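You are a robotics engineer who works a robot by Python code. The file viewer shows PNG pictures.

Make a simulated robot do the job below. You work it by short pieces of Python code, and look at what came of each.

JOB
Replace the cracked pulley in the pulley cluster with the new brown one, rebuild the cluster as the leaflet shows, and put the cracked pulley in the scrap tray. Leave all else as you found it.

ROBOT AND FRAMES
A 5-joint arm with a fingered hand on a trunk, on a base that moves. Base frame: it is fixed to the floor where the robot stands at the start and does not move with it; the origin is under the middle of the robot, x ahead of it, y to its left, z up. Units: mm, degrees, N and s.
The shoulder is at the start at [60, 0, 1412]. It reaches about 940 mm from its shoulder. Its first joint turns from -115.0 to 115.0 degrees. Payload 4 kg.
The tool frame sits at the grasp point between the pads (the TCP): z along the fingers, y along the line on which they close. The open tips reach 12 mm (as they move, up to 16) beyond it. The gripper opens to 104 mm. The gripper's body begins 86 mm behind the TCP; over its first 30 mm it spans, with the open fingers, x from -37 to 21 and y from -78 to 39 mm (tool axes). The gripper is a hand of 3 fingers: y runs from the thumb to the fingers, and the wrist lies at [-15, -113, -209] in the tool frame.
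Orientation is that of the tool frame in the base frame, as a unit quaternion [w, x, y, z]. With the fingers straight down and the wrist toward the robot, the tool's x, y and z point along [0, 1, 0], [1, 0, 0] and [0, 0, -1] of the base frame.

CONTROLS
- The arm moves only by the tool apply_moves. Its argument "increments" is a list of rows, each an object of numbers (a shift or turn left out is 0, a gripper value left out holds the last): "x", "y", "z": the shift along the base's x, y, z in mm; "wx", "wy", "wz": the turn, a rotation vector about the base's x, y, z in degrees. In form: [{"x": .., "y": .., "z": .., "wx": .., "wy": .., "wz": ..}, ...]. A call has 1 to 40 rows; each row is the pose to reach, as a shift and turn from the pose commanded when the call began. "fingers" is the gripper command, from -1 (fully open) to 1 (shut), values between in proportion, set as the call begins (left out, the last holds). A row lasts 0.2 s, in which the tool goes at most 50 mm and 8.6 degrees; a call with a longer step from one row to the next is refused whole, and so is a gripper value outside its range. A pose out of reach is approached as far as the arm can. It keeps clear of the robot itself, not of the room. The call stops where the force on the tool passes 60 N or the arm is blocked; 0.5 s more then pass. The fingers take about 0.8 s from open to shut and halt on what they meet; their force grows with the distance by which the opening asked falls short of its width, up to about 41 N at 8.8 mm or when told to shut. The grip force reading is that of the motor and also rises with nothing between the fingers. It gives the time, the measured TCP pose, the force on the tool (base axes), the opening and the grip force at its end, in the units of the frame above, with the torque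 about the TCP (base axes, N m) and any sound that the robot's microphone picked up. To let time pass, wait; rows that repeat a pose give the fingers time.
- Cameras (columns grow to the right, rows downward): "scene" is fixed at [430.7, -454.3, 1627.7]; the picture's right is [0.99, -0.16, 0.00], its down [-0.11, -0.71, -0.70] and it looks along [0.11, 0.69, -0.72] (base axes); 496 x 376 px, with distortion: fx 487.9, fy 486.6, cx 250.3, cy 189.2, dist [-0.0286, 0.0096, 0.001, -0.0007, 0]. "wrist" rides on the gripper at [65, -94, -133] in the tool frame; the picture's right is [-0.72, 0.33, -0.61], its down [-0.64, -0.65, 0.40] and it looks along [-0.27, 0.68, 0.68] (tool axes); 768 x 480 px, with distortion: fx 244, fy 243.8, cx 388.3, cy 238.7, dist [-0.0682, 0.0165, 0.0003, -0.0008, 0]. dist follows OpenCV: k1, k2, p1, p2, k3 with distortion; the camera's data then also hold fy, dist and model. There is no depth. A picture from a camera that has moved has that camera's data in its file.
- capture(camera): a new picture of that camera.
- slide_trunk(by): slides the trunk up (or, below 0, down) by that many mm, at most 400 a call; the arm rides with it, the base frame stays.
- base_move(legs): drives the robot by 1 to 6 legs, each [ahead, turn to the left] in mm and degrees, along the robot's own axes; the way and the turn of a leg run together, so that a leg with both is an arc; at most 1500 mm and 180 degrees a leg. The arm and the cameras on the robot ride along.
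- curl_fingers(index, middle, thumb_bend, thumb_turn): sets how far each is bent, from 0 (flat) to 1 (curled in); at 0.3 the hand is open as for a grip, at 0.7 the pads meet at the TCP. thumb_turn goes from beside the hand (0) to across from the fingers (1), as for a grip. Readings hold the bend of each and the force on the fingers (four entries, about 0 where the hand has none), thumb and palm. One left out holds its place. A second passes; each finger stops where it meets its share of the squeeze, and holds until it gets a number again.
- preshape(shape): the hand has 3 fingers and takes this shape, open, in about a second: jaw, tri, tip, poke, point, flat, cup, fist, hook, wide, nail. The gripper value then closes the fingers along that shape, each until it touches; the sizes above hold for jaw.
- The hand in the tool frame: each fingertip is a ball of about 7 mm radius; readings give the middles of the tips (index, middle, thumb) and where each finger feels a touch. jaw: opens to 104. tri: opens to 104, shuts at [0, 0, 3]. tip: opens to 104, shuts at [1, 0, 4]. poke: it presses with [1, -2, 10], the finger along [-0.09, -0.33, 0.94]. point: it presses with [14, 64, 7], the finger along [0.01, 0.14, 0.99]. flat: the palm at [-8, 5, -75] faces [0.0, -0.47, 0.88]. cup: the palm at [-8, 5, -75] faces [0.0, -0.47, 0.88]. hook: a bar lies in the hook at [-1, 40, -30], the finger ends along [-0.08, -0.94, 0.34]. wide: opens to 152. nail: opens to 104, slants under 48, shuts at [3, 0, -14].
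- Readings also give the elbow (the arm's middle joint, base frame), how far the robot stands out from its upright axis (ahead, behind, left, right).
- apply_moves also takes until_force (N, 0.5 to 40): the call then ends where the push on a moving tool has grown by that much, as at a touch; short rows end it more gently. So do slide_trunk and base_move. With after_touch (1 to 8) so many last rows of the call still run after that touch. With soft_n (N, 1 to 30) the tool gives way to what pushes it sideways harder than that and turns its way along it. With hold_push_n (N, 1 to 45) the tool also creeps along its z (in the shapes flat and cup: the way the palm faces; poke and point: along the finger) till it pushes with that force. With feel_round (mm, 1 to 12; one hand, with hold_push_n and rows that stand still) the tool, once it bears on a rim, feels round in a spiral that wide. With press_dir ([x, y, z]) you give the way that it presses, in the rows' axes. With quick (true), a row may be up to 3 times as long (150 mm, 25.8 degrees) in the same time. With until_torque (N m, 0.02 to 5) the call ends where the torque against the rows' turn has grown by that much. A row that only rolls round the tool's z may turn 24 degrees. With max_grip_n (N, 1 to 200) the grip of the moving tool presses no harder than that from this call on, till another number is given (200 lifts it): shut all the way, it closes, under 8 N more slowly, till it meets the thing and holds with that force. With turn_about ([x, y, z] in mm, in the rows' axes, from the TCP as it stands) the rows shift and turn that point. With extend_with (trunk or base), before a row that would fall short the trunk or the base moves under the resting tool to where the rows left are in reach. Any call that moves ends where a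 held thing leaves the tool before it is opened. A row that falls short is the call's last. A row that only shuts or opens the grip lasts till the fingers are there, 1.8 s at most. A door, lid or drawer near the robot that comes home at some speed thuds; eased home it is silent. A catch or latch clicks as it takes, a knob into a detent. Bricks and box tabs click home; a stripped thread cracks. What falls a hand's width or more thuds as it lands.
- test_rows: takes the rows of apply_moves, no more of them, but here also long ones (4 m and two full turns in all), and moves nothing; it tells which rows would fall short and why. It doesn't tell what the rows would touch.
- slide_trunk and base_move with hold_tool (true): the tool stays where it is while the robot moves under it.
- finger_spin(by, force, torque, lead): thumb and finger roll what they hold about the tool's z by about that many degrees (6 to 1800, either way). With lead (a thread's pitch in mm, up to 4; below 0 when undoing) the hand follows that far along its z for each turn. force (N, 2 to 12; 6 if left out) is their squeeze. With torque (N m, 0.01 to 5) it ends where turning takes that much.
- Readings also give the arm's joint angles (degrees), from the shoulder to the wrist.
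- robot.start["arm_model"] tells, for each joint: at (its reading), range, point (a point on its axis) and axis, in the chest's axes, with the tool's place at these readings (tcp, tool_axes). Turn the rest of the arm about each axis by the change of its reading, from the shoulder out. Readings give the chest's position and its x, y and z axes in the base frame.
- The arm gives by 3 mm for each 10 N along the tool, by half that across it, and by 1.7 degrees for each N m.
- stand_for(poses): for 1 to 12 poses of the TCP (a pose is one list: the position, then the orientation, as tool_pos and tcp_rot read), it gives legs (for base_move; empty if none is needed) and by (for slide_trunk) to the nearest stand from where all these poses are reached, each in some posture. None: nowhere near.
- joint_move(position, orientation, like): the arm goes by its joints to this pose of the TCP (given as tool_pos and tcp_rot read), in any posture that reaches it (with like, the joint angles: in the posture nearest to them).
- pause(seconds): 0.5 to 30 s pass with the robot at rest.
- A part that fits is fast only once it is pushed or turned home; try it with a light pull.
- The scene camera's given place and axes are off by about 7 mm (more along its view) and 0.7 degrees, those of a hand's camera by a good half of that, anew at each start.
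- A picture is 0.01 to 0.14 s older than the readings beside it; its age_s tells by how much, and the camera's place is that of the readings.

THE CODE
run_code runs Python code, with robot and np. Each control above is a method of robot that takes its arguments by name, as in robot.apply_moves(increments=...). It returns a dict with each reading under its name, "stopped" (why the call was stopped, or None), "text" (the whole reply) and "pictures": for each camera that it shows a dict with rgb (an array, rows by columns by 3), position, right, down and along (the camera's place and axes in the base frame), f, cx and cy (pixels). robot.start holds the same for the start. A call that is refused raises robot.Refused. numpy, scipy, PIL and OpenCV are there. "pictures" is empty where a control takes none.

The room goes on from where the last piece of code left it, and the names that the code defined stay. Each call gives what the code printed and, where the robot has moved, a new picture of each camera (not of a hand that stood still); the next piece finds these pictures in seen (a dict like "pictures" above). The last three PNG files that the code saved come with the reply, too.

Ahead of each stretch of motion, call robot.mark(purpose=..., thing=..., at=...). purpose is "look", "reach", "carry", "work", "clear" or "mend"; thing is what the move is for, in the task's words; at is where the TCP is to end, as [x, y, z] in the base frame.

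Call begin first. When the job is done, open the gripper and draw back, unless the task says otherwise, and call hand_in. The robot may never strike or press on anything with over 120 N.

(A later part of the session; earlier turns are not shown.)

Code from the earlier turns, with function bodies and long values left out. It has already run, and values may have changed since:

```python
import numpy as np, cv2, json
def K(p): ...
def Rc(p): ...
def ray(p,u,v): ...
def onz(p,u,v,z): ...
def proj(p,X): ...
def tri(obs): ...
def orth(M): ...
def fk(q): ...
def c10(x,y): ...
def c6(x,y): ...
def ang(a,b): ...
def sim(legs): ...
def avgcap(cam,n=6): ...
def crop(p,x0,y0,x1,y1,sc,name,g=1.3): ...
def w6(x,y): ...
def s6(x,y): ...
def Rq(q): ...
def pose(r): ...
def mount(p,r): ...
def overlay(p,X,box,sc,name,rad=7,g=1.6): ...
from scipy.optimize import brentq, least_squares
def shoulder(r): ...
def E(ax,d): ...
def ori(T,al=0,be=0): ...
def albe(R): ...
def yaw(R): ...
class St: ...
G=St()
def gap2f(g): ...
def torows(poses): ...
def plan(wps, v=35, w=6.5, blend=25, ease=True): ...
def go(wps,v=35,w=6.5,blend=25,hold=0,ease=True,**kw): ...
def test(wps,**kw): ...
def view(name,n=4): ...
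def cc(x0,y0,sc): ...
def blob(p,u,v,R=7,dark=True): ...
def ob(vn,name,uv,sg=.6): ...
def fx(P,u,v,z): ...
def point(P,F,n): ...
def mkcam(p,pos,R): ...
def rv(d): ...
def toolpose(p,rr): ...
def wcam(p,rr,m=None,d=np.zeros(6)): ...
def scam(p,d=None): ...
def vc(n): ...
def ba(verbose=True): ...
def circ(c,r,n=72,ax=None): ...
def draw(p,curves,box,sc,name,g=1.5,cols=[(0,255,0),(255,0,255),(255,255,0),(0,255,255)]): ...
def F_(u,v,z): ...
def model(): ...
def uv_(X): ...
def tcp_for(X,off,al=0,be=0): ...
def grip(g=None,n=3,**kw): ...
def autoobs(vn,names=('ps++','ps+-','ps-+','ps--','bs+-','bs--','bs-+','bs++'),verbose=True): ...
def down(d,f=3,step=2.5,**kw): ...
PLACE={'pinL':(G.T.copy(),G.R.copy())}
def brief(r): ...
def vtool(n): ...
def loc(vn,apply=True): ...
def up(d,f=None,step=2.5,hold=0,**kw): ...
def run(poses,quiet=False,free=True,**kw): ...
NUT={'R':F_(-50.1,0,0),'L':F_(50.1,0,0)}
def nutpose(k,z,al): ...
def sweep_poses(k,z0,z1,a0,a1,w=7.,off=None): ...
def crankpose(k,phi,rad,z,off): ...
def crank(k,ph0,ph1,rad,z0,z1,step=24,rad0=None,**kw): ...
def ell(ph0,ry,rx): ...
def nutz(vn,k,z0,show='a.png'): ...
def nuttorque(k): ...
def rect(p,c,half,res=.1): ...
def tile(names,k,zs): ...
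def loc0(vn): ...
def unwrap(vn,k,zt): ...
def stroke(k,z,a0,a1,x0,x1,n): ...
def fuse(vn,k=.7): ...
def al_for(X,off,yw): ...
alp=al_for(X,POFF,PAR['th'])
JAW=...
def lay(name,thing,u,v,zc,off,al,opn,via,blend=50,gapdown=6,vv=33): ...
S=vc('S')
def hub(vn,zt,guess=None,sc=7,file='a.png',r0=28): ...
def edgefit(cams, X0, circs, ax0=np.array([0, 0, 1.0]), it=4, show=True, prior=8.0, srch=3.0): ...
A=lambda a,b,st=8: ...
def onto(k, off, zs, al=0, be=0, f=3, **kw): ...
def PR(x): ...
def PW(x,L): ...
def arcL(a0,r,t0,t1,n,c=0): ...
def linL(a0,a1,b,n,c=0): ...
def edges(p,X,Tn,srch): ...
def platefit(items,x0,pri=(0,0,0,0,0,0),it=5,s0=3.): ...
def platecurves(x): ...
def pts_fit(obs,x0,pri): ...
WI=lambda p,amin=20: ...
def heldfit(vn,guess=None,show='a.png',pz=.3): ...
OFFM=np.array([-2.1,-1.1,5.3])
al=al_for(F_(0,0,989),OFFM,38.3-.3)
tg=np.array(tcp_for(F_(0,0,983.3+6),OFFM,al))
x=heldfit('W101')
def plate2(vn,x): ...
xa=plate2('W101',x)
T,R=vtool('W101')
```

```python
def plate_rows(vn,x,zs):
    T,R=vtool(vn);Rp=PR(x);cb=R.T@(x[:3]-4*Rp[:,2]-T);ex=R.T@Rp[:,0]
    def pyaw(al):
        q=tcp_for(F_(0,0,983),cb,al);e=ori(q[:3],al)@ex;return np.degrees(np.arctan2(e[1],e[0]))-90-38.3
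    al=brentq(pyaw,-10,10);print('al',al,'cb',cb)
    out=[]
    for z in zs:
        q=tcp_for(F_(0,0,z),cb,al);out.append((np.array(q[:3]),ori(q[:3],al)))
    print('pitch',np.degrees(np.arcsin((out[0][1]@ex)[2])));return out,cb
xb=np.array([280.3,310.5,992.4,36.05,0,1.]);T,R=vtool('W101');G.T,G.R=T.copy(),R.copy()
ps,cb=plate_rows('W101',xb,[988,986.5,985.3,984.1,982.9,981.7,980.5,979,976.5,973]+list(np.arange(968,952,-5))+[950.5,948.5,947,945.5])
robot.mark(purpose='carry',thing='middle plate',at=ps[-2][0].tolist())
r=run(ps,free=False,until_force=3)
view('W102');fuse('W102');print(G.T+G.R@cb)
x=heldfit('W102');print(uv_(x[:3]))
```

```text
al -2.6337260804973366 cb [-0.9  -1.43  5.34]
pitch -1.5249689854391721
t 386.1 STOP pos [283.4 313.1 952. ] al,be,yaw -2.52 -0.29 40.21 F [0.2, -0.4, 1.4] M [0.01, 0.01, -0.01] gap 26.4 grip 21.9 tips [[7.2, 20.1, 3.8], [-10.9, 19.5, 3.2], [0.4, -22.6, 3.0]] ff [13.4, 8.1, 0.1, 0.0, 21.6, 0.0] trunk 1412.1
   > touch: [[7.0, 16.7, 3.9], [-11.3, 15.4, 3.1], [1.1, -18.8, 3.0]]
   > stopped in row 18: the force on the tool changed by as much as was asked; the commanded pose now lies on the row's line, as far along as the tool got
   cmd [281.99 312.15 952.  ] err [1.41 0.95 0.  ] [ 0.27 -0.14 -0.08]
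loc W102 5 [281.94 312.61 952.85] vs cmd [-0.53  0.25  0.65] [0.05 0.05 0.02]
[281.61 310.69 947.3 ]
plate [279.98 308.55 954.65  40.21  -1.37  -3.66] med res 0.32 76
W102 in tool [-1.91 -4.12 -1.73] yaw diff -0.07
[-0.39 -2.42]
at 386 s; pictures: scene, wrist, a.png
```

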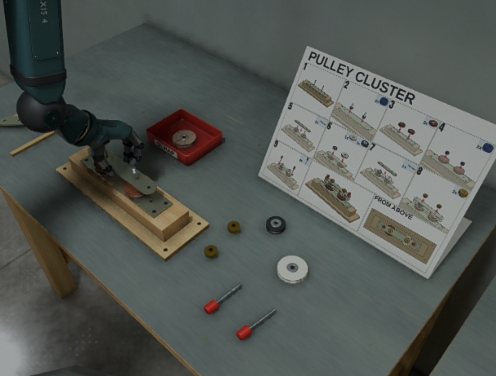

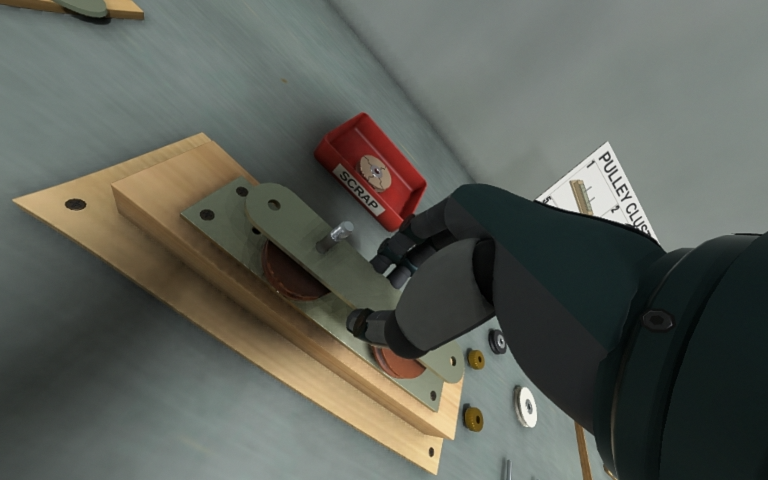

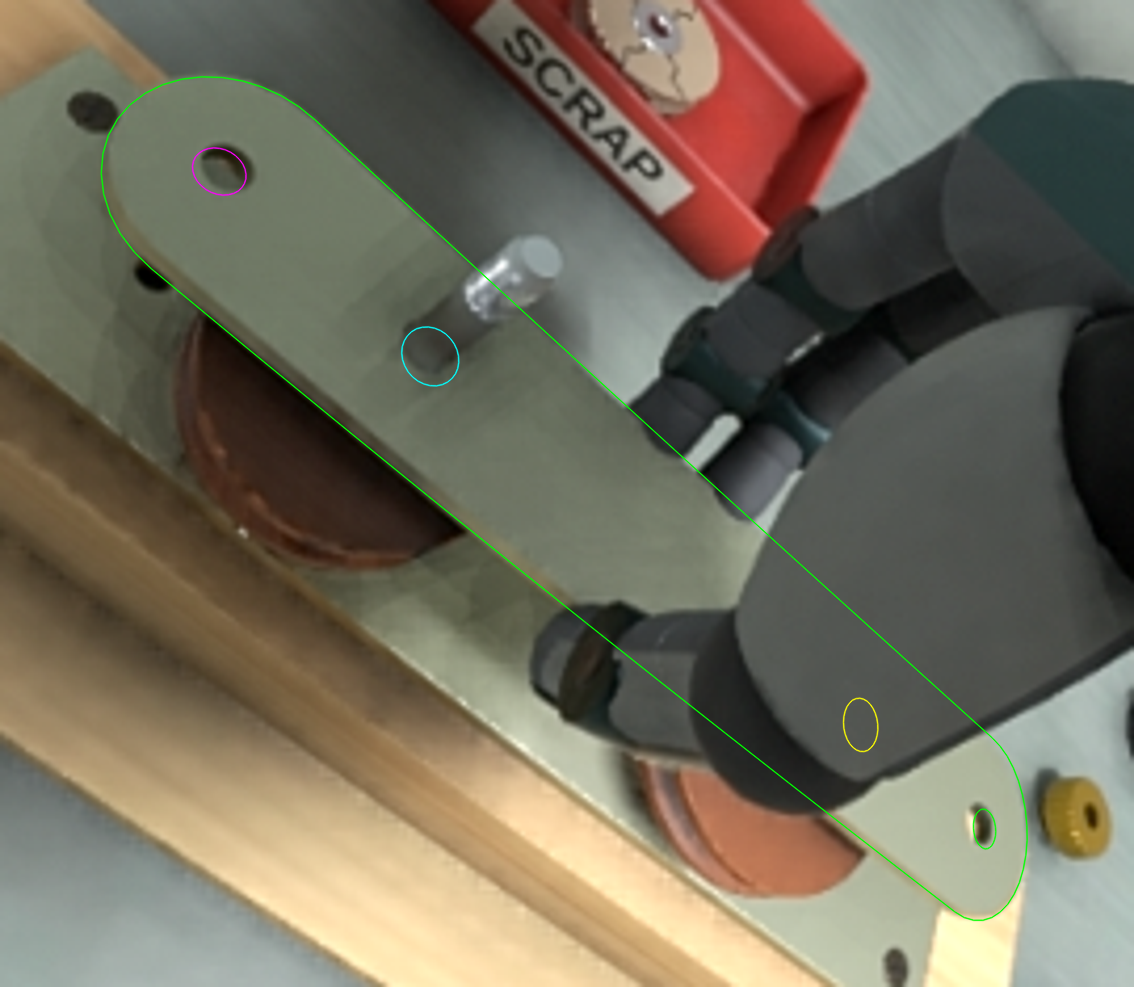

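```python
S['rgb']=avgcap('scene',8)['rgb']
def pul(Xg,r0,cams,hubr=11):
    cs=[]
    for i,q in enumerate(cams):
        cs+=[(i,r0,-1.2,list(range(0,360,12))),(i,hubr,0,list(range(0,360,15)))]
    return cs
Xb=F_(-289,150,874);u,v=proj(S,Xb)[0];b=blob(S,u,v+1,14);print(b,onz(S,*b,867.3))
Xb=np.r_[onz(S,*b,867.3)[:2],874];print(Xb,PLACE['black'][0]+PLACE['black'][1]@JAW)
draw(S,[circ(Xb-[0,0,1.2],20),circ(Xb,11),circ(Xb,4.4),circ(Xb-[0,0,12.8],20)],(u-20,v-20,u+20,v+20),16,'b.png',1.5)
tg=np.array(tcp_for(np.r_[Xb[:2],869.3],[-2.3,-1,3.2],0));print(tg)
robot.mark(purpose='clear',thing='middle plate',at=(G.T+[0,0,60]).tolist())
r=grip(56,n=1,max_grip_n=15)
robot.mark(purpose='reach',thing='black pulley',at=tg[:3].tolist())
Tq=G.T.copy()
r=go([np.r_[Tq+[0,0,62],albe(G.R)],[460,255,1005,0,0],tg+[0,0,70,0,0],tg+[0,0,30,0,0]],blend=28,v=36)
view('W103');p=vc('W103');u,v=proj(p,Xb)[0]
draw(p,[circ(Xb-[0,0,1.2],20),circ(Xb,11),circ(Xb,4.4),circ(Xb-[0,0,12.8],20)],(u-60,v-60,u+60,v+60),8,'a.png',1.8)
```

```text
(np.float64(275.4515113863201), np.float64(225.68913716543776)) [579.31 170.65 867.3 ]
[579.31 170.65 874.  ] [578.33 176.34 868.8 ]
[579.96 173.07 872.5    0.     0.  ]
t 387.3  pos [283.4 313.1 951.6] al,be,yaw -2.52 -0.28 40.31 F [0.2, 0.7, 0.2] M [0.01, -0.02, 0.01] gap 56.2 grip 0.0 tips [[6.0, 34.8, 3.7], [-11.0, 35.2, 3.5], [-0.1, -37.5, 2.3]] ff [0.0, 0.0, 0.1, 0.0, 0.0, 0.1] trunk 1412.2
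   > mean force: [0.15, -0.13, 0.72]
   cmd [281.95 312.47 952.59] err [ 1.45  0.63 -0.99] [ 0.18 -0.06  0.03]
t 390.5  pos [580.  172.1 902.2] al,be,yaw 0.07 -0.09 8.60 F [0.4, -0.2, 0.2] M [0.0, -0.04, -0.01] gap 56.2 grip 0.2 tips [[6.0, 34.8, 3.7], [-11.0, 35.2, 3.5], [0.8, -36.1, 3.0]] ff [0.1, 0.1, 0.1, 0.0, 0.1, 0.0] trunk 1412.2
   cmd [579.97 172.88 902.44] err [ 0.03 -0.78 -0.24] [ 0.07 -0.06  0.06]
at 390 s; pictures: scene, wrist, b.png, a.png
```

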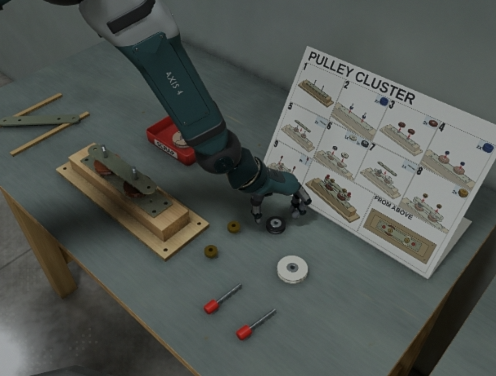

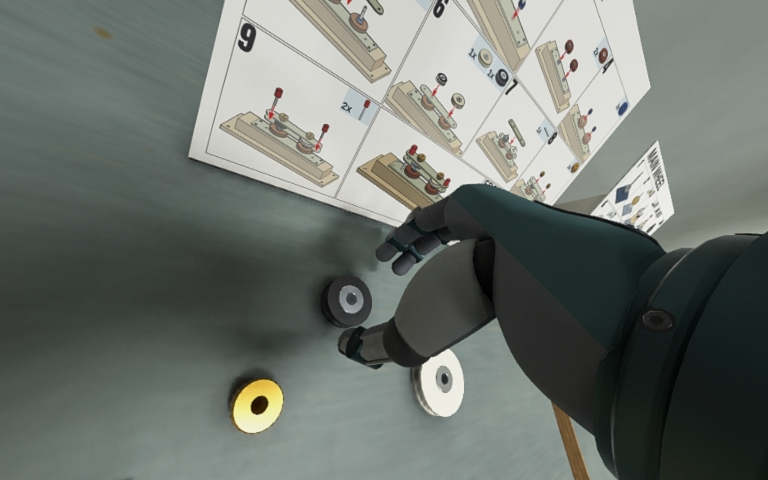

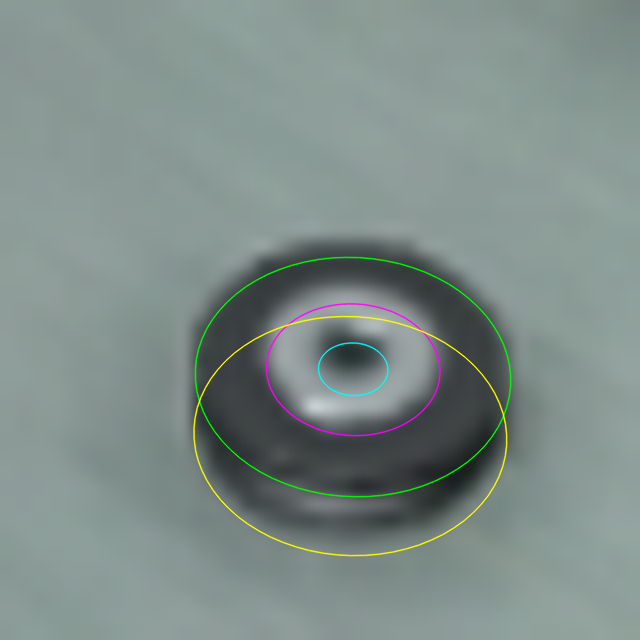

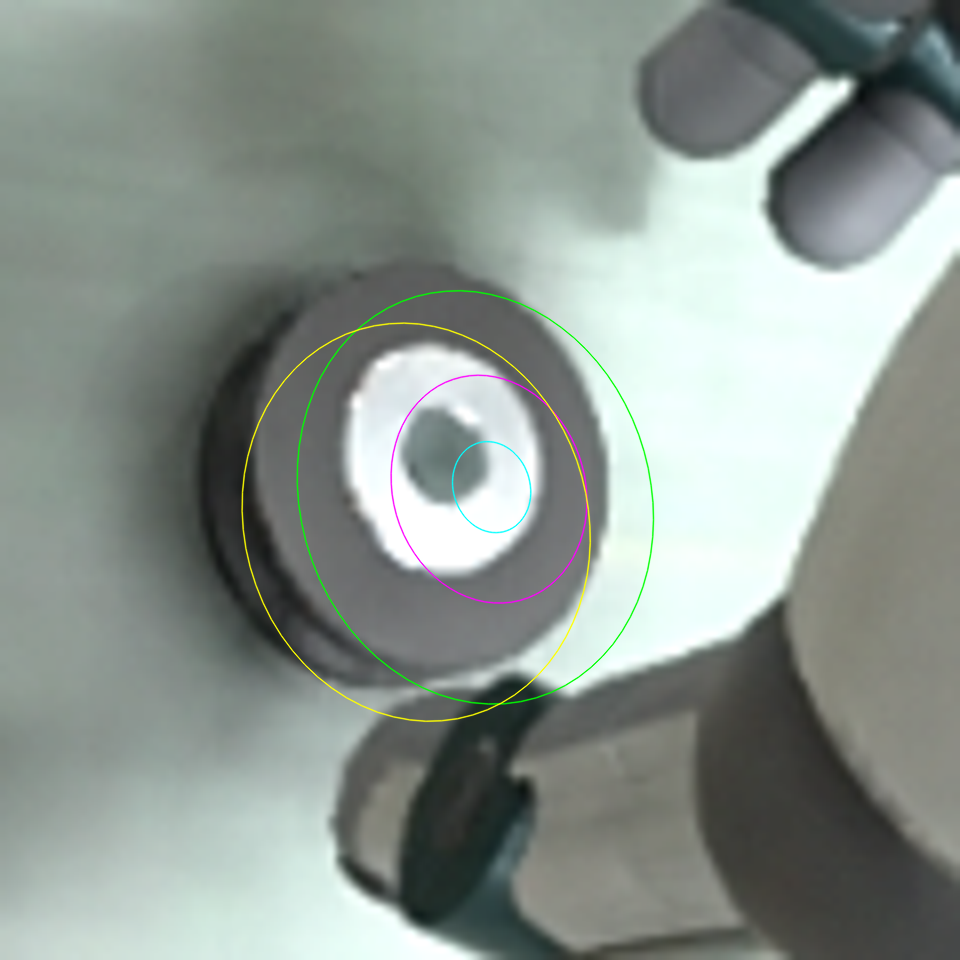

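```python
h=cc(int(u-60),int(v-60),8)(444,457);T,R=vtool('W103');X=onz(p,*h,873.6);rel=R.T@(X-T);print(X,rel)
Xb=(G.T+T)/2+R@rel;tg=np.array(tcp_for(np.r_[Xb[:2],869.3],[-2.3,-1,3.2],0));print(tg)
robot.mark(purpose='reach',thing='black pulley',at=tg[:3].tolist())
r=go([tg+[0,0,16,0,0],tg+[0,0,5,0,0]],v=15,blend=8)
r=down(8,2.5,2)
r=run([(G.T+[0,0,.5],G.R)]*2,free=False,fingers=1.,max_grip_n=15)
view('W104');c=hub('W104',-1.5,r0=20)
```

```text
[578.14 176.13 873.6 ] [ 4.09 -0.29 28.76]
[579.21 178.92 872.5    0.     0.  ]
t 391.6  pos [579.8 179.6 879.1] al,be,yaw 0.07 -0.09 9.08 F [-0.2, -0.2, 0.3] M [0.0, -0.01, 0.0] gap 56.2 grip 0.0 tips [[6.0, 34.8, 3.7], [-11.0, 35.2, 3.5], [0.8, -36.1, 3.0]] ff [0.0, 0.1, 0.1, 0.1, 0.1, 0.1] trunk 1412.2
   cmd [579.33 179.05 877.82] err [0.47 0.55 1.28] [ 0.07 -0.06  0.01]
t 393.1 STOP pos [581.2 179.1 872.2] al,be,yaw 0.07 -0.09 9.08 F [-0.8, -0.2, -0.7] M [0.02, 0.01, 0.03] gap 56.2 grip 0.0 tips [[6.0, 34.8, 3.7], [-11.0, 35.2, 3.5], [0.8, -36.1, 3.0]] ff [0.5, 0.0, 0.0, 0.1, 0.2, 0.0] trunk 1412.1
   > touch: [[9.9, 38.1, 11.4], -, -]
   > stopped in row 4: the force on the tool changed by as much as was asked; the commanded pose now lies on the row's line, as far along as the tool got
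   cmd [579.33 179.05 872.2 ] err [1.87 0.05 0.  ] [ 0.07 -0.06  0.03]
t 394.0  pos [581.3 179.1 872.5] al,be,yaw 0.07 -0.09 9.08 F [-0.3, -1.5, 1.5] M [-0.01, 0.02, 0.02] gap 36.4 grip 0.1 tips [[6.3, 23.8, 4.5], [-10.5, 24.6, 4.7], [-0.1, -28.3, 3.8]] ff [0.8, 0.3, 0.0, 0.0, 1.4, 0.0] trunk 1412.2
   > touch: [[6.7, 23.0, 9.7], -, [2.8, -27.9, 8.1]]
   cmd [579.33 179.05 872.7 ] err [ 1.97  0.05 -0.2 ] [ 0.07 -0.06  0.03]
at 394 s; pictures: scene, wrist, a.png
```

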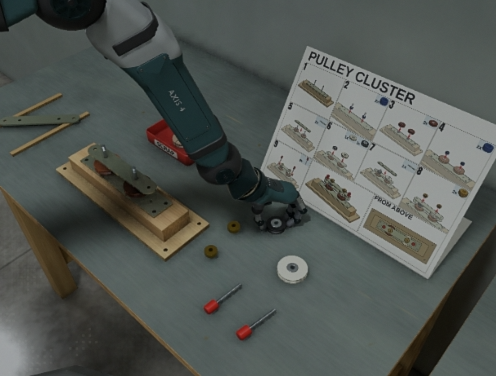

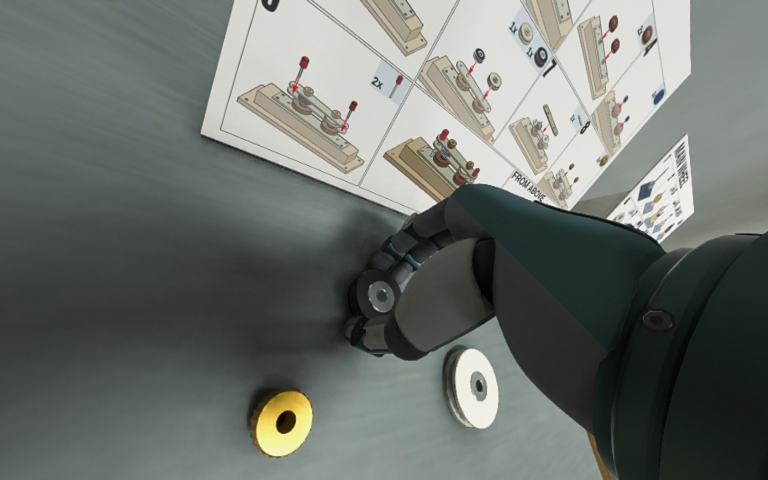

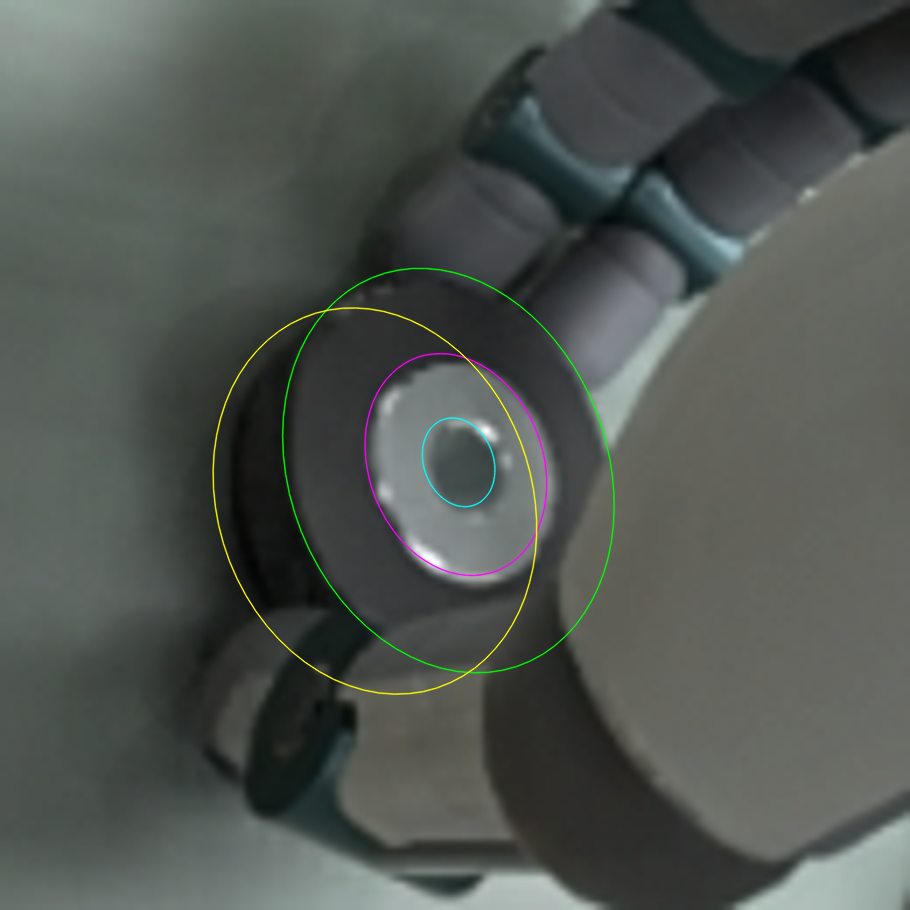

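```python
def settle(minf):
    for i in range(3):
        if G.r['grasp_force']>=minf: return True
        G.r=robot.pause(seconds=.5);brief(G.r)
    return G.r['grasp_force']>=minf
if settle(11):
    OFFP=np.array([-3.2,-1.5,12.5])
    tg=np.array(tcp_for(NUT['L']+[0,0,983.3+6],OFFP,0));print(tg)
    robot.mark(purpose='carry',thing='black pulley',at=[tg[0],tg[1],964.5])
    r=go([np.r_[G.T+[0,0,35],0,0],[460,250,1015,0,0],tg+[0,0,22,0,0],tg],blend=45,v=36)
    view('W105');fuse('W105');print(G.T,albe(G.R))
    c=hub('W105',-1.,guess=[-3.2,-1.5,-1],r0=20);S['rgb']=avgcap('scene',8)['rgb']
    T,R=vtool('W105');X=T+R@[-3.2,-1.5,-1];u,v=proj(S,X)[0]
    draw(S,[circ(X,20),circ(X,11),circ(X,4.4),circ(X-[0,0,13],20)],(u-30,v-25,u+30,v+35),14,'b.png',2)
```

```text
t 394.5  pos [581.2 179.1 872.5] al,be,yaw 0.07 -0.09 9.08 F [0.2, 0.5, 0.3] M [0.02, 0.01, 0.03] gap 31.6 grip 13.2 tips [[6.5, 20.5, 3.6], [-10.0, 23.3, 3.9], [0.2, -24.5, 2.8]] ff [6.5, 3.3, 0.1, 0.1, 9.8, 0.1] trunk 1412.1
   > mean force: [0.15, -0.04, 0.78]
   > touch: [[4.1, 17.1, 3.6], [-10.4, 18.3, 3.8], [-1.2, -20.2, 2.3]]
[ 249.44  353.02 1001.8     0.      0.  ]
t 398.0  pos [ 248.9  354.5 1001.6] al,be,yaw 0.09 -0.21 44.10 F [-0.7, 0.9, -0.6] M [0.01, 0.01, 0.03] gap 31.1 grip 15.0 tips [[5.9, 19.5, 4.0], [-11.0, 21.7, 4.4], [0.7, -25.5, 3.5]] ff [9.2, 5.9, 0.0, 0.0, 13.9, 0.0] trunk 1412.2
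   > touch: [[4.2, 17.2, 4.4], [-9.5, 17.5, 3.7], [-1.3, -20.1, 3.1]]
   cmd [ 249.33  353.32 1001.76] err [-0.43  1.18 -0.16] [ 0.17 -0.07  0.08]
loc W105 5 [ 248.97  354.14 1001.7 ] vs cmd [ 0.22  0.62 -0.08] [0.02 0.   0.07]
[ 249.08  353.9  1001.72] (np.float64(0.031140315139764223), np.float64(-0.07942570212722729))
at 398 s; pictures: scene, wrist, a.png, b.png
```

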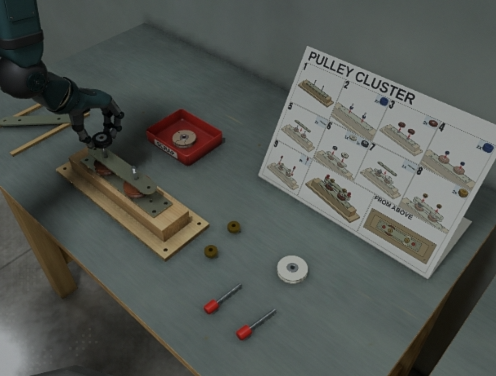

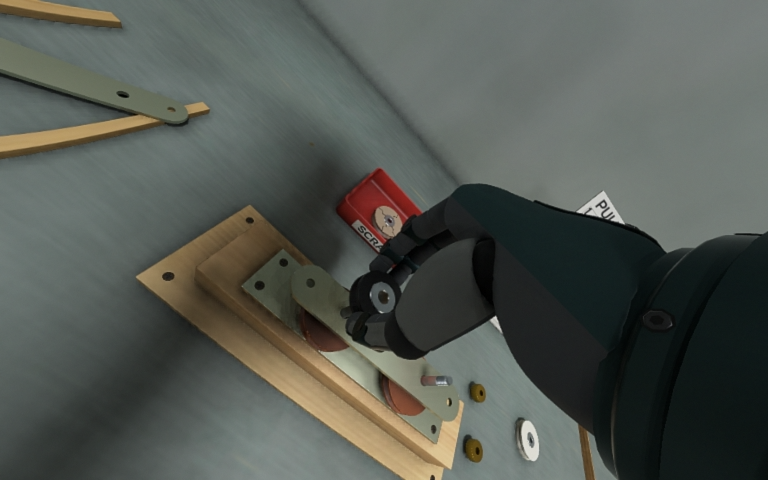

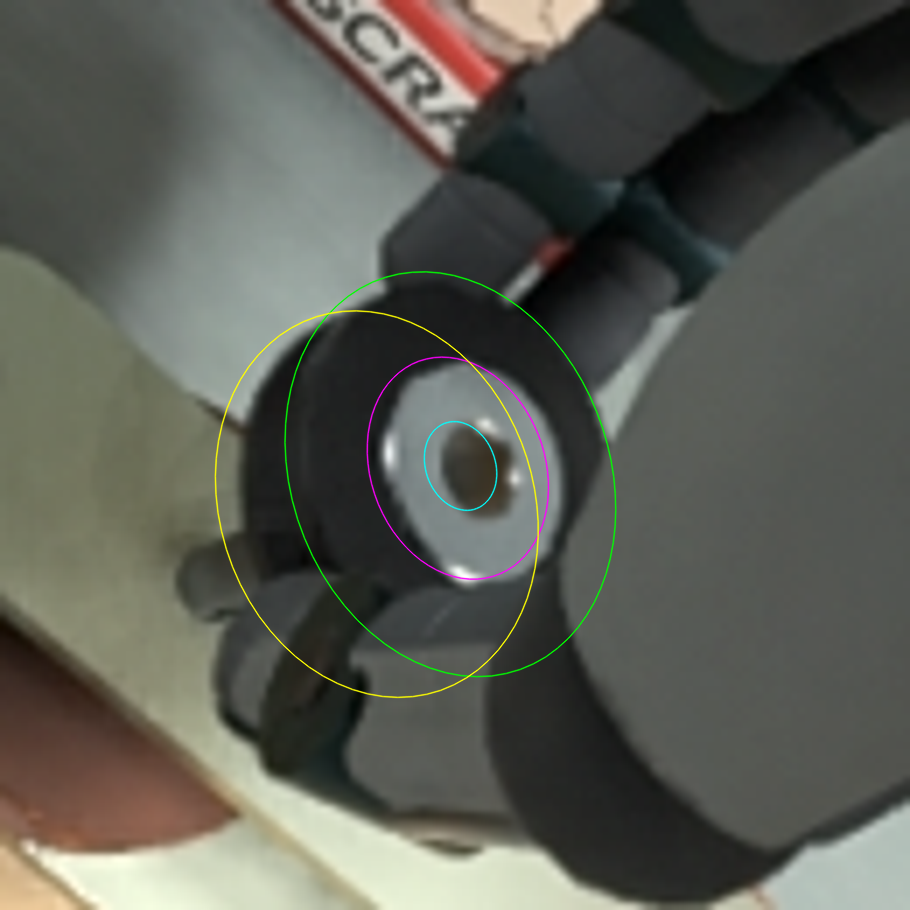

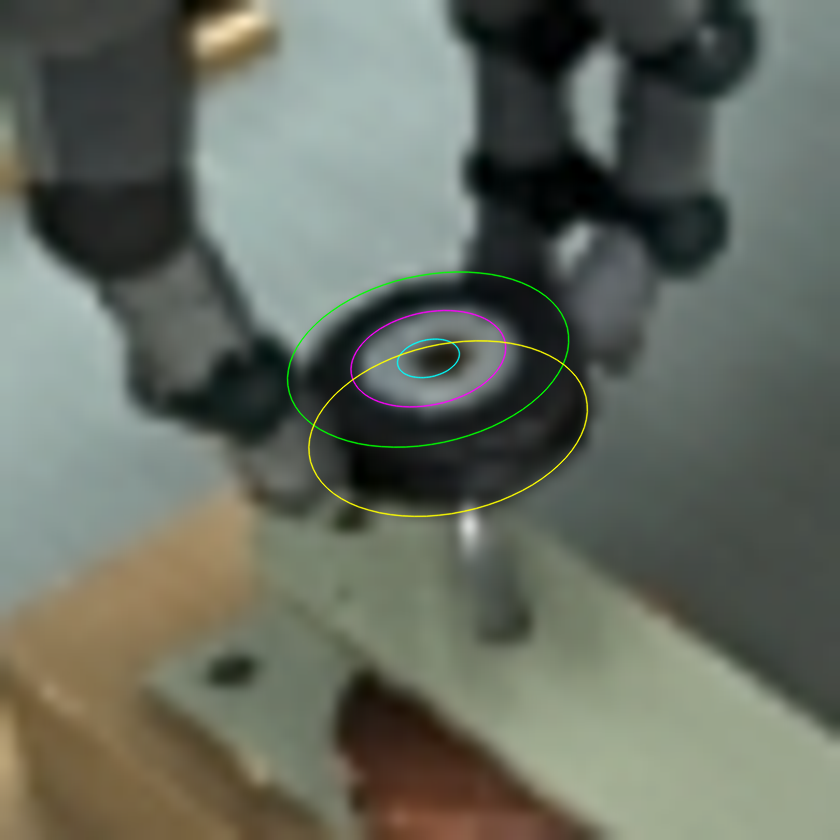

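```python
p=vc('W105');h=c(476,472);hs=cc(int(u-30),int(v-25),14)(438,358)
X,e=tri([(p,*h),(S,*hs)]);print(X,e,R.T@(X-T))
yw=yaw(R)
X1,ax,M=edgefit([p,S],X,[(0,11,0,A(0,360,12)),(0,4.5,0,A(0,360,20)),(0,20,-12.8,A(60,130,8)),(0,20,-1.2,A(30,60,6)),(1,11,0,A(0,360,20))])
print('in tool',R.T@(X1-T),R.T@ax)
for q,f,hw,sc in((p,'a.png',50,9),(S,'b.png',25,16)):
    u1,v1=proj(q,X1)[0];draw(q,[circ(X1-1.2*ax,20,ax=ax),circ(X1,11,ax=ax),circ(X1,4.5,ax=ax),circ(X1-ax*12.8,20,ax=ax)],(u1-hw,v1-hw,u1+hw,v1+hw),sc,f,2.6)
```

```text
[ 251.59  349.85 1003.06] [0.1, 0.1] [-4.91 -1.1  -1.37]
centre [ 252.04  349.85 1002.79] axis [ 0.01 -0.    1.  ] tilt 0.8 rms 0.37 82
in tool [-5.22 -0.78 -1.1 ] [-0.01  0.01 -1.  ]
at 398 s; pictures: a.png, b.png
```

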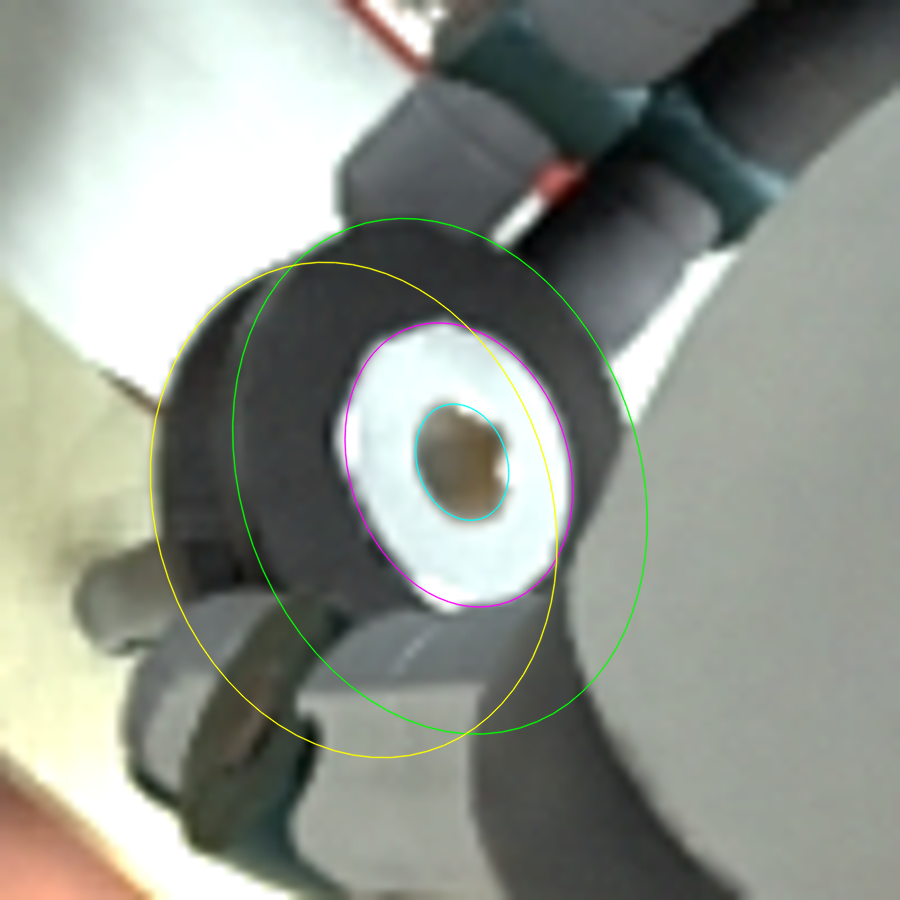

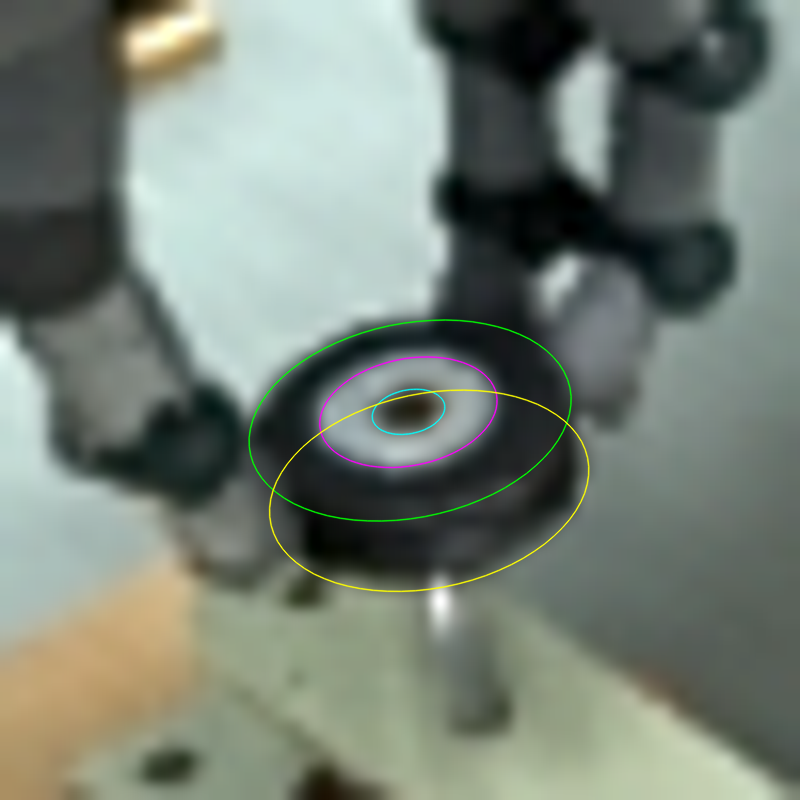

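```python
OFFP=np.array([-5.15,-.95,12.8]);G.T,G.R=T.copy(),R.copy()
robot.mark(purpose='carry',thing='black pulley',at=[248,354,964.5])
r=onto('L',OFFP,[988,986,984.5,983,981.5,980,977.5,974,969,964,959,955.5,953,951,949.5],f=3)
view('W106');fuse('W106');print(G.T+G.R@OFFP)
```

```text
t 401.0 STOP pos [247.8 352.8 974.9] al,be,yaw 0.20 -0.17 43.95 F [-1.9, 1.3, -0.6] M [0.01, 0.01, -0.01] gap 30.5 grip 15.2 tips [[5.9, 19.5, 4.0], [-11.8, 22.1, 4.2], [0.7, -25.5, 3.5]] ff [8.3, 6.2, 0.0, 0.1, 14.6, 0.0] trunk 1412.2
   > touch: [[4.2, 15.9, 3.8], [-10.4, 18.5, 3.6], [-1.1, -20.5, 2.9]]
   > stopped in row 12: the force on the tool changed by as much as was asked; the commanded pose now lies on the row's line, as far along as the tool got
   cmd [247.67 354.03 974.9 ] err [ 0.13 -1.23  0.  ] [ 0.26  0.02 -0.33]
loc W106 5 [248.35 353.33 974.47] vs cmd [0.91 0.23 0.16] [ 0.01 -0.01  0.  ]
[251.06 349.2  961.8 ]
at 401 s; pictures: scene, wrist
```

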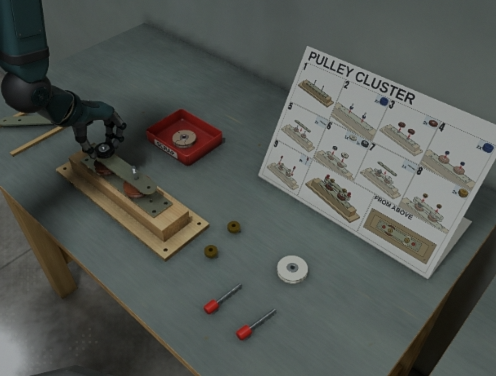

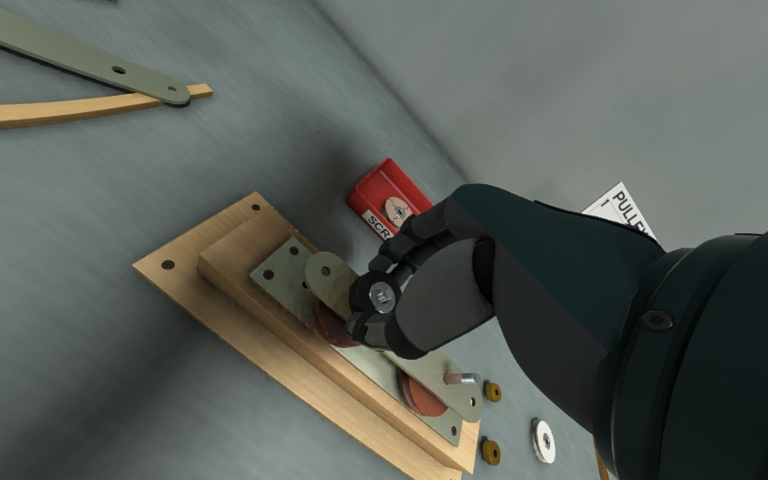

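```python
ps=[(G.T+[-.7,.6,-d],G.R.copy()) for d in (1.5,4.5,7,9,10.5,12,13)]
r=run(ps,free=False,until_force=4)
view('W107');fuse('W107');print(G.T+G.R@OFFP)
c=hub('W107',-1.,guess=[-5.1,-.9,-1.2],r0=20)
```

```text
t 403.1 STOP pos [248.5 353.9 963.2] al,be,yaw 0.30 -0.12 44.10 F [0.6, -0.5, 1.8] M [0.01, -0.01, 0.04] gap 30.8 grip 14.7 tips [[5.9, 19.5, 4.0], [-10.5, 21.8, 3.2], [0.0, -25.2, 2.3]] ff [8.1, 7.3, 0.0, 0.0, 14.6, 0.0] trunk 1412.1
   > touch: [[3.7, 15.7, 4.1], [-9.9, 17.7, 2.9], [-0.5, -20.3, 3.9]]
   > stopped in row 7: the force on the tool changed by as much as was asked; the commanded pose now lies on the row's line, as far along as the tool got
   cmd [247.45 354.14 963.2 ] err [ 1.05 -0.24  0.  ] [ 0.26  0.15 -0.06]
loc W107 5 [247.84 353.56 963.64] vs cmd [0.41 0.41 0.65] [-0.01 -0.01  0.04]
[250.63 349.39 950.7 ]
at 403 s; pictures: scene, wrist, a.png
```

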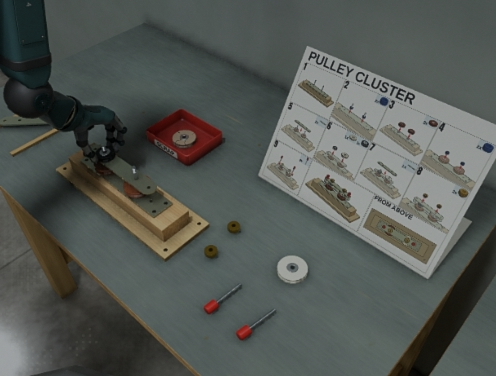

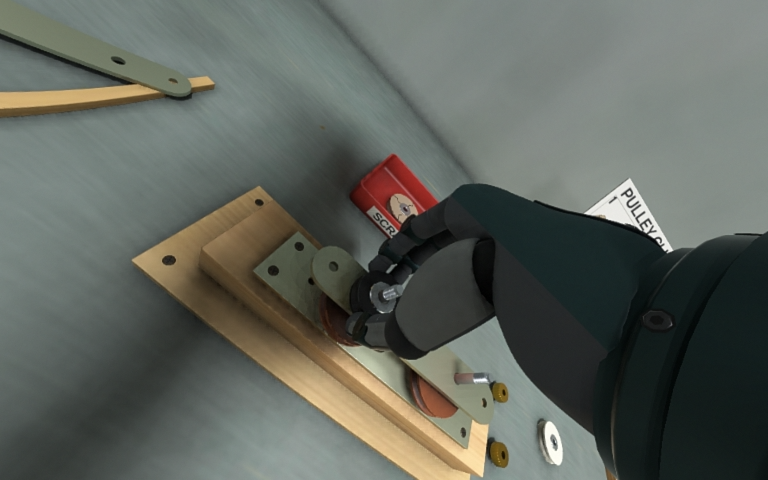

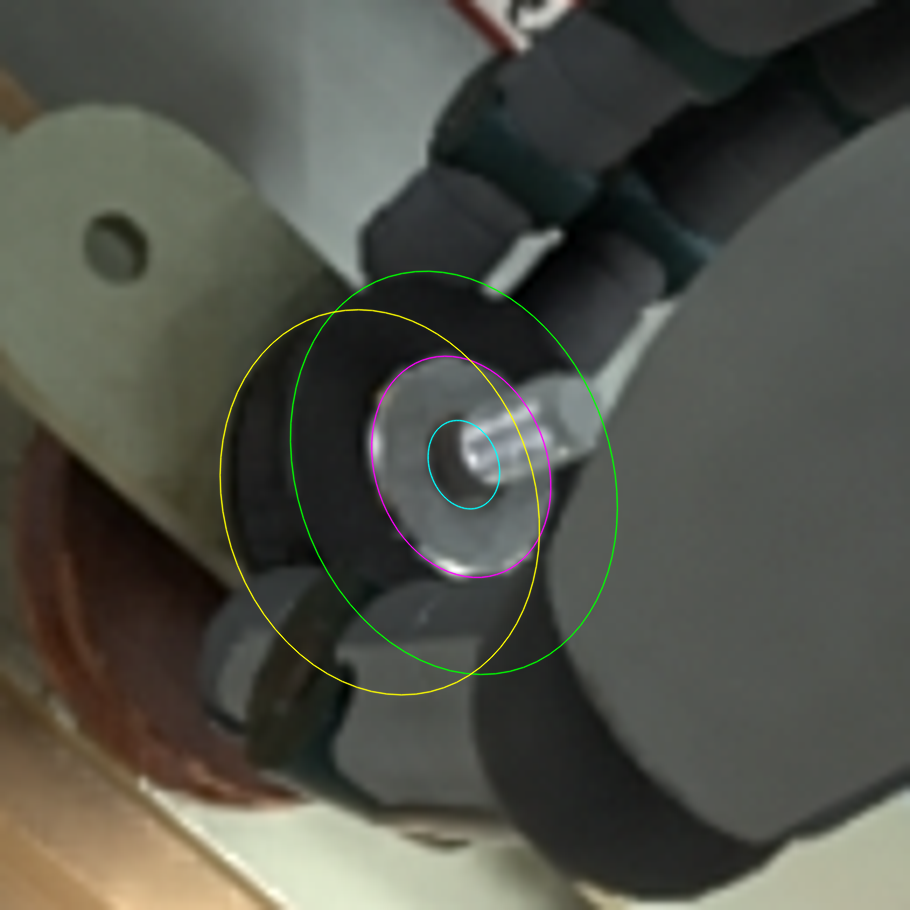

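```python
T0,R0=PLACE['white'];Xw=np.r_[(T0+R0@JAW)[:2],873.6]
p=vc('W104');u,v=proj(p,Xw)[0];print(Xw,u,v,onz(p,479,386,873.6))
tg=np.array(tcp_for(np.r_[Xw[:2],869.3],[-2.8,-1,3.2],0));print(tg)
robot.mark(purpose='clear',thing='black pulley',at=(G.T+[0,0,50]).tolist())
r=grip(72,n=1,max_grip_n=15)
robot.mark(purpose='reach',thing='white pulley',at=tg[:3].tolist())
Tq=G.T.copy()
r=go([np.r_[Tq+[0,0,52],0,0],[470,180,1008,0,0],tg+[0,0,70,0,0],tg+[0,0,30,0,0]],blend=25,v=37)
view('W108');p=vc('W108');u,v=proj(p,Xw)[0]
draw(p,[circ(Xw-[0,0,1.2],28.3),circ(Xw,11),circ(Xw,4.4),circ(Xw-[0,0,12.8],28.3)],(u-60,v-60,u+60,v+60),8,'a.png',1.0)
```

```text
[588.2   62.49 873.6 ] 478.57155344809723 384.3834545848713 [587.38  61.62 873.6 ]
[589.28  65.26 872.5    0.     0.  ]
t 404.2  pos [247.2 353.7 962.6] al,be,yaw 0.30 -0.12 44.10 F [0.2, -0.4, 0.1] M [0.02, 0.01, -0.02] gap 73.6 grip 0.1 tips [[5.3, 43.0, 4.0], [-11.4, 43.3, 3.8], [-0.1, -44.1, 3.1]] ff [0.1, 0.0, 0.0, 0.0, 0.1, 0.0] trunk 1412.1
   > mean force: [0.11, 0.19, 0.7]
   cmd [247.72 353.73 963.51] err [-0.52 -0.03 -0.91] [ 0.2   0.12 -0.02]
t 408.1  pos [588.   66.9 901.5] al,be,yaw -0.00 0.16 -1.46 F [0.4, 0.1, 0.2] M [0.0, 0.01, -0.01] gap 73.8 grip 0.1 tips [[5.3, 43.0, 4.0], [-12.2, 43.3, 3.7], [-0.1, -44.1, 3.1]] ff [0.1, 0.1, 0.0, 0.0, 0.1, 0.0] trunk 1412.2
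   cmd [589.02  65.59 902.3 ] err [-1.02  1.31 -0.8 ] [0.   0.13 0.11]
at 408 s; pictures: scene, wrist, a.png
```

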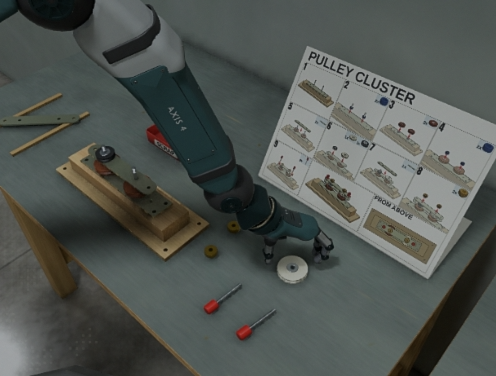

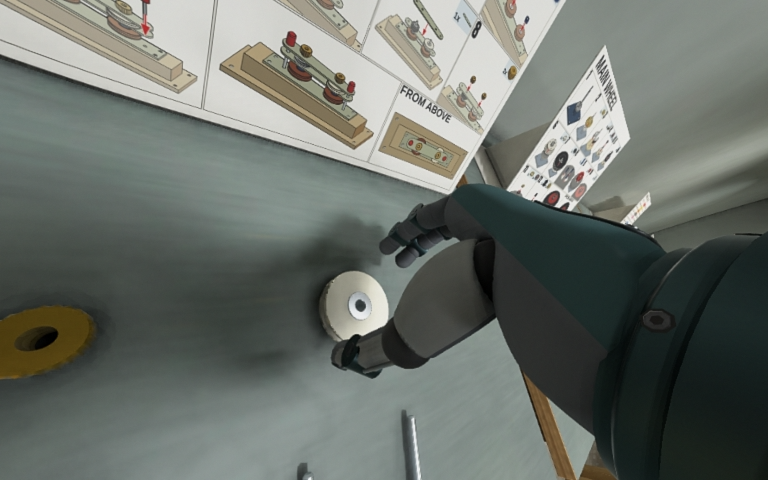

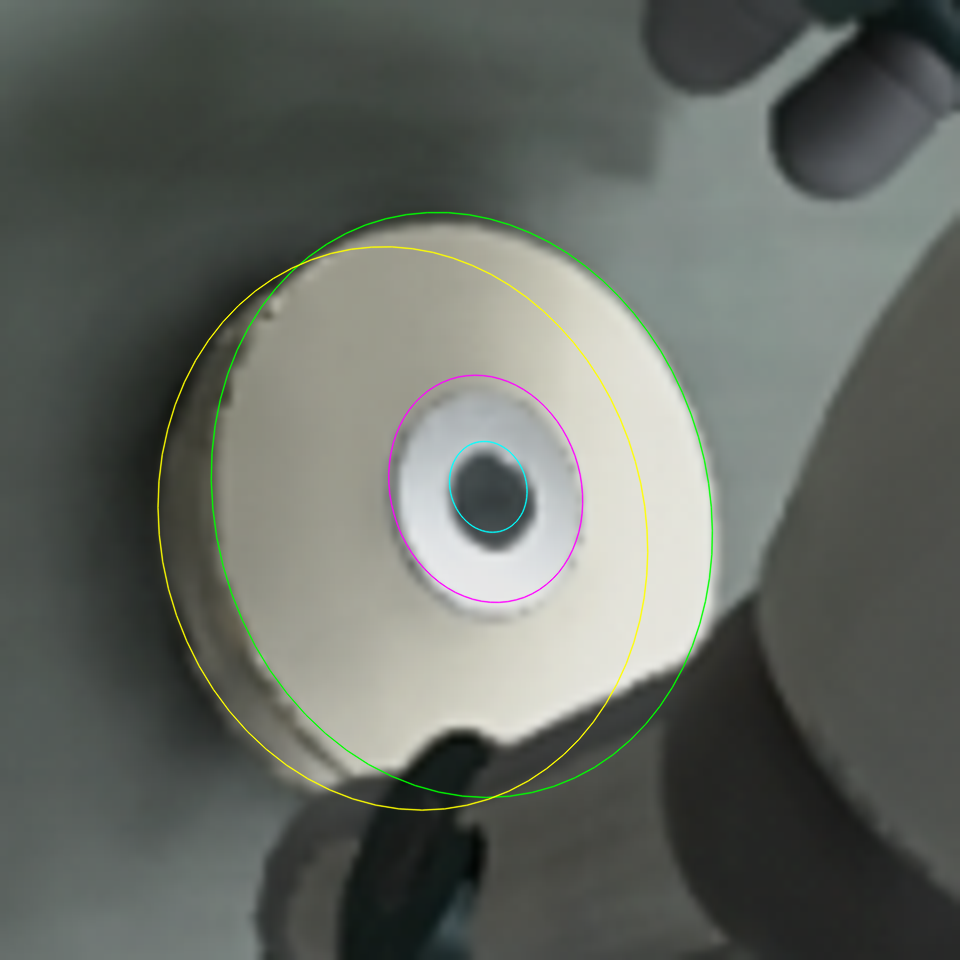

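```python
h=cc(int(u-60),int(v-60),8)(492,500);T,R=vtool('W108');X=onz(p,*h,873.6);rel=R.T@(X-T);print(X,rel)
Xw=G.T+R@rel;tg=np.array(tcp_for(np.r_[Xw[:2],869.3],[-2.5,-1.2,3.2],0));print(tg)
robot.mark(purpose='reach',thing='white pulley',at=tg[:3].tolist())
r=go([tg+[0,0,5,0,0]],v=15)
r=down(8,2.5,2)
r=run([(G.T+[0,0,.8],G.R)]*3,free=False,fingers=1.,max_grip_n=15)
if settle(11):
    view('W109')
    OFFP=np.array([-2.5,-1.5,12.8])
    tg=np.array(tcp_for(NUT['R']+[0,0,983.3+6],OFFP,0));print(tg)
    robot.mark(purpose='carry',thing='white pulley',at=[tg[0],tg[1],964.5])
    r=go([np.r_[G.T+[0,0,35],0,0],[480,150,1010,0,0],tg+[0,0,22,0,0],tg],blend=45,v=36)
    view('W110');fuse('W110');print(G.T,albe(G.R))
    c=hub('W110',-1.,guess=[-2.5,-1.5,-1],r0=28.3);S['rgb']=avgcap('scene',8)['rgb']
    T,R=vtool('W110');X=T+R@[-2.5,-1.5,-1];u,v=proj(S,X)[0]
    draw(S,[circ(X,28.3),circ(X,11),circ(X,4.4),circ(X-[0,0,13],28.3)],(u-30,v-25,u+30,v+35),14,'b.png',1.3)
```

```text
[587.21  61.52 873.6 ] [-4.69 -0.35 28.15]
[589.7   63.35 872.5    0.     0.  ]
t 409.3  pos [590.4  64.  877.1] al,be,yaw -0.16 0.16 -1.62 F [-0.4, 0.3, 0.0] M [-0.03, -0.01, 0.01] gap 73.8 grip 0.0 tips [[5.3, 43.0, 4.0], [-12.2, 43.3, 3.7], [-0.1, -44.1, 3.1]] ff [0.0, 0.0, 0.0, 0.0, 0.1, 0.1] trunk 1412.2
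   cmd [589.84  63.48 877.42] err [ 0.56  0.52 -0.32] [-0.13  0.13  0.12]
t 410.9 STOP pos [589.7  64.2 871.3] al,be,yaw -0.16 -0.16 -1.54 F [-0.5, -0.6, 1.3] M [-0.03, -0.1, -0.04] gap 73.8 grip 0.0 tips [[5.3, 43.0, 4.0], [-11.1, 43.1, 4.0], [-0.1, -44.1, 3.1]] ff [0.1, 2.2, 0.0, 0.0, 0.0, 0.1] trunk 1412.2
   > touch: [-, [-7.4, 42.7, 11.5], -]
   > stopped in row 4: the force on the tool changed by as much as was asked; the commanded pose now lies on the row's line, as far along as the tool got
   cmd [589.84  63.48 871.3 ] err [-0.14  0.72  0.  ] [-0.13 -0.19  0.17]
t 412.8  pos [590.3  64.9 872.3] al,be,yaw -0.00 0.00 -1.54 F [-0.1, -0.4, 1.0] M [-0.02, -0.03, -0.01] gap 48.5 grip 14.4 tips [[6.0, 28.7, 3.3], [-10.9, 28.6, 3.3], [-0.3, -36.1, 3.0]] ff [10.3, 4.9, 0.0, 0.1, 13.8, 0.0] trunk 1412.2
   > mean force: [0.52, -0.03, 1.66]
   > touch: [[5.1, 26.4, 4.9], [-8.8, 25.0, 3.3], [-0.5, -31.1, 2.8]]
   cmd [589.84  63.48 872.1 ] err [0.46 1.42 0.2 ] [ 0.03 -0.03  0.17]
[ 312.77  273.96 1002.1     0.      0.  ]
t 416.1  pos [ 312.5  272.2 1001. ] al,be,yaw -0.16 0.04 29.33 F [0.1, -0.1, -0.7] M [-0.01, 0.0, 0.0] gap 48.0 grip 14.8 tips [[6.9, 28.2, 3.0], [-10.4, 28.8, 4.3], [-0.3, -36.1, 3.0]] ff [9.2, 5.3, 0.0, 0.0, 14.9, 0.0] trunk 1412.2
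   > touch: [[4.3, 23.3, 4.3], [-8.5, 24.0, 3.4], [0.0, -30.9, 2.6]]
   cmd [ 312.72  273.61 1001.88] err [-0.22 -1.41 -0.88] [-0.13 -0.03  0.02]
loc W110 2 [ 313.14  271.75 1001.22] vs cmd [0.31 0.5  0.16] [ 0.02 -0.01  0.  ]
[ 313.01  272.31 1001.42] (np.float64(-0.14775331213224707), np.float64(0.08556206059126323))
at 416 s; pictures: scene, wrist, a.png, b.png
```

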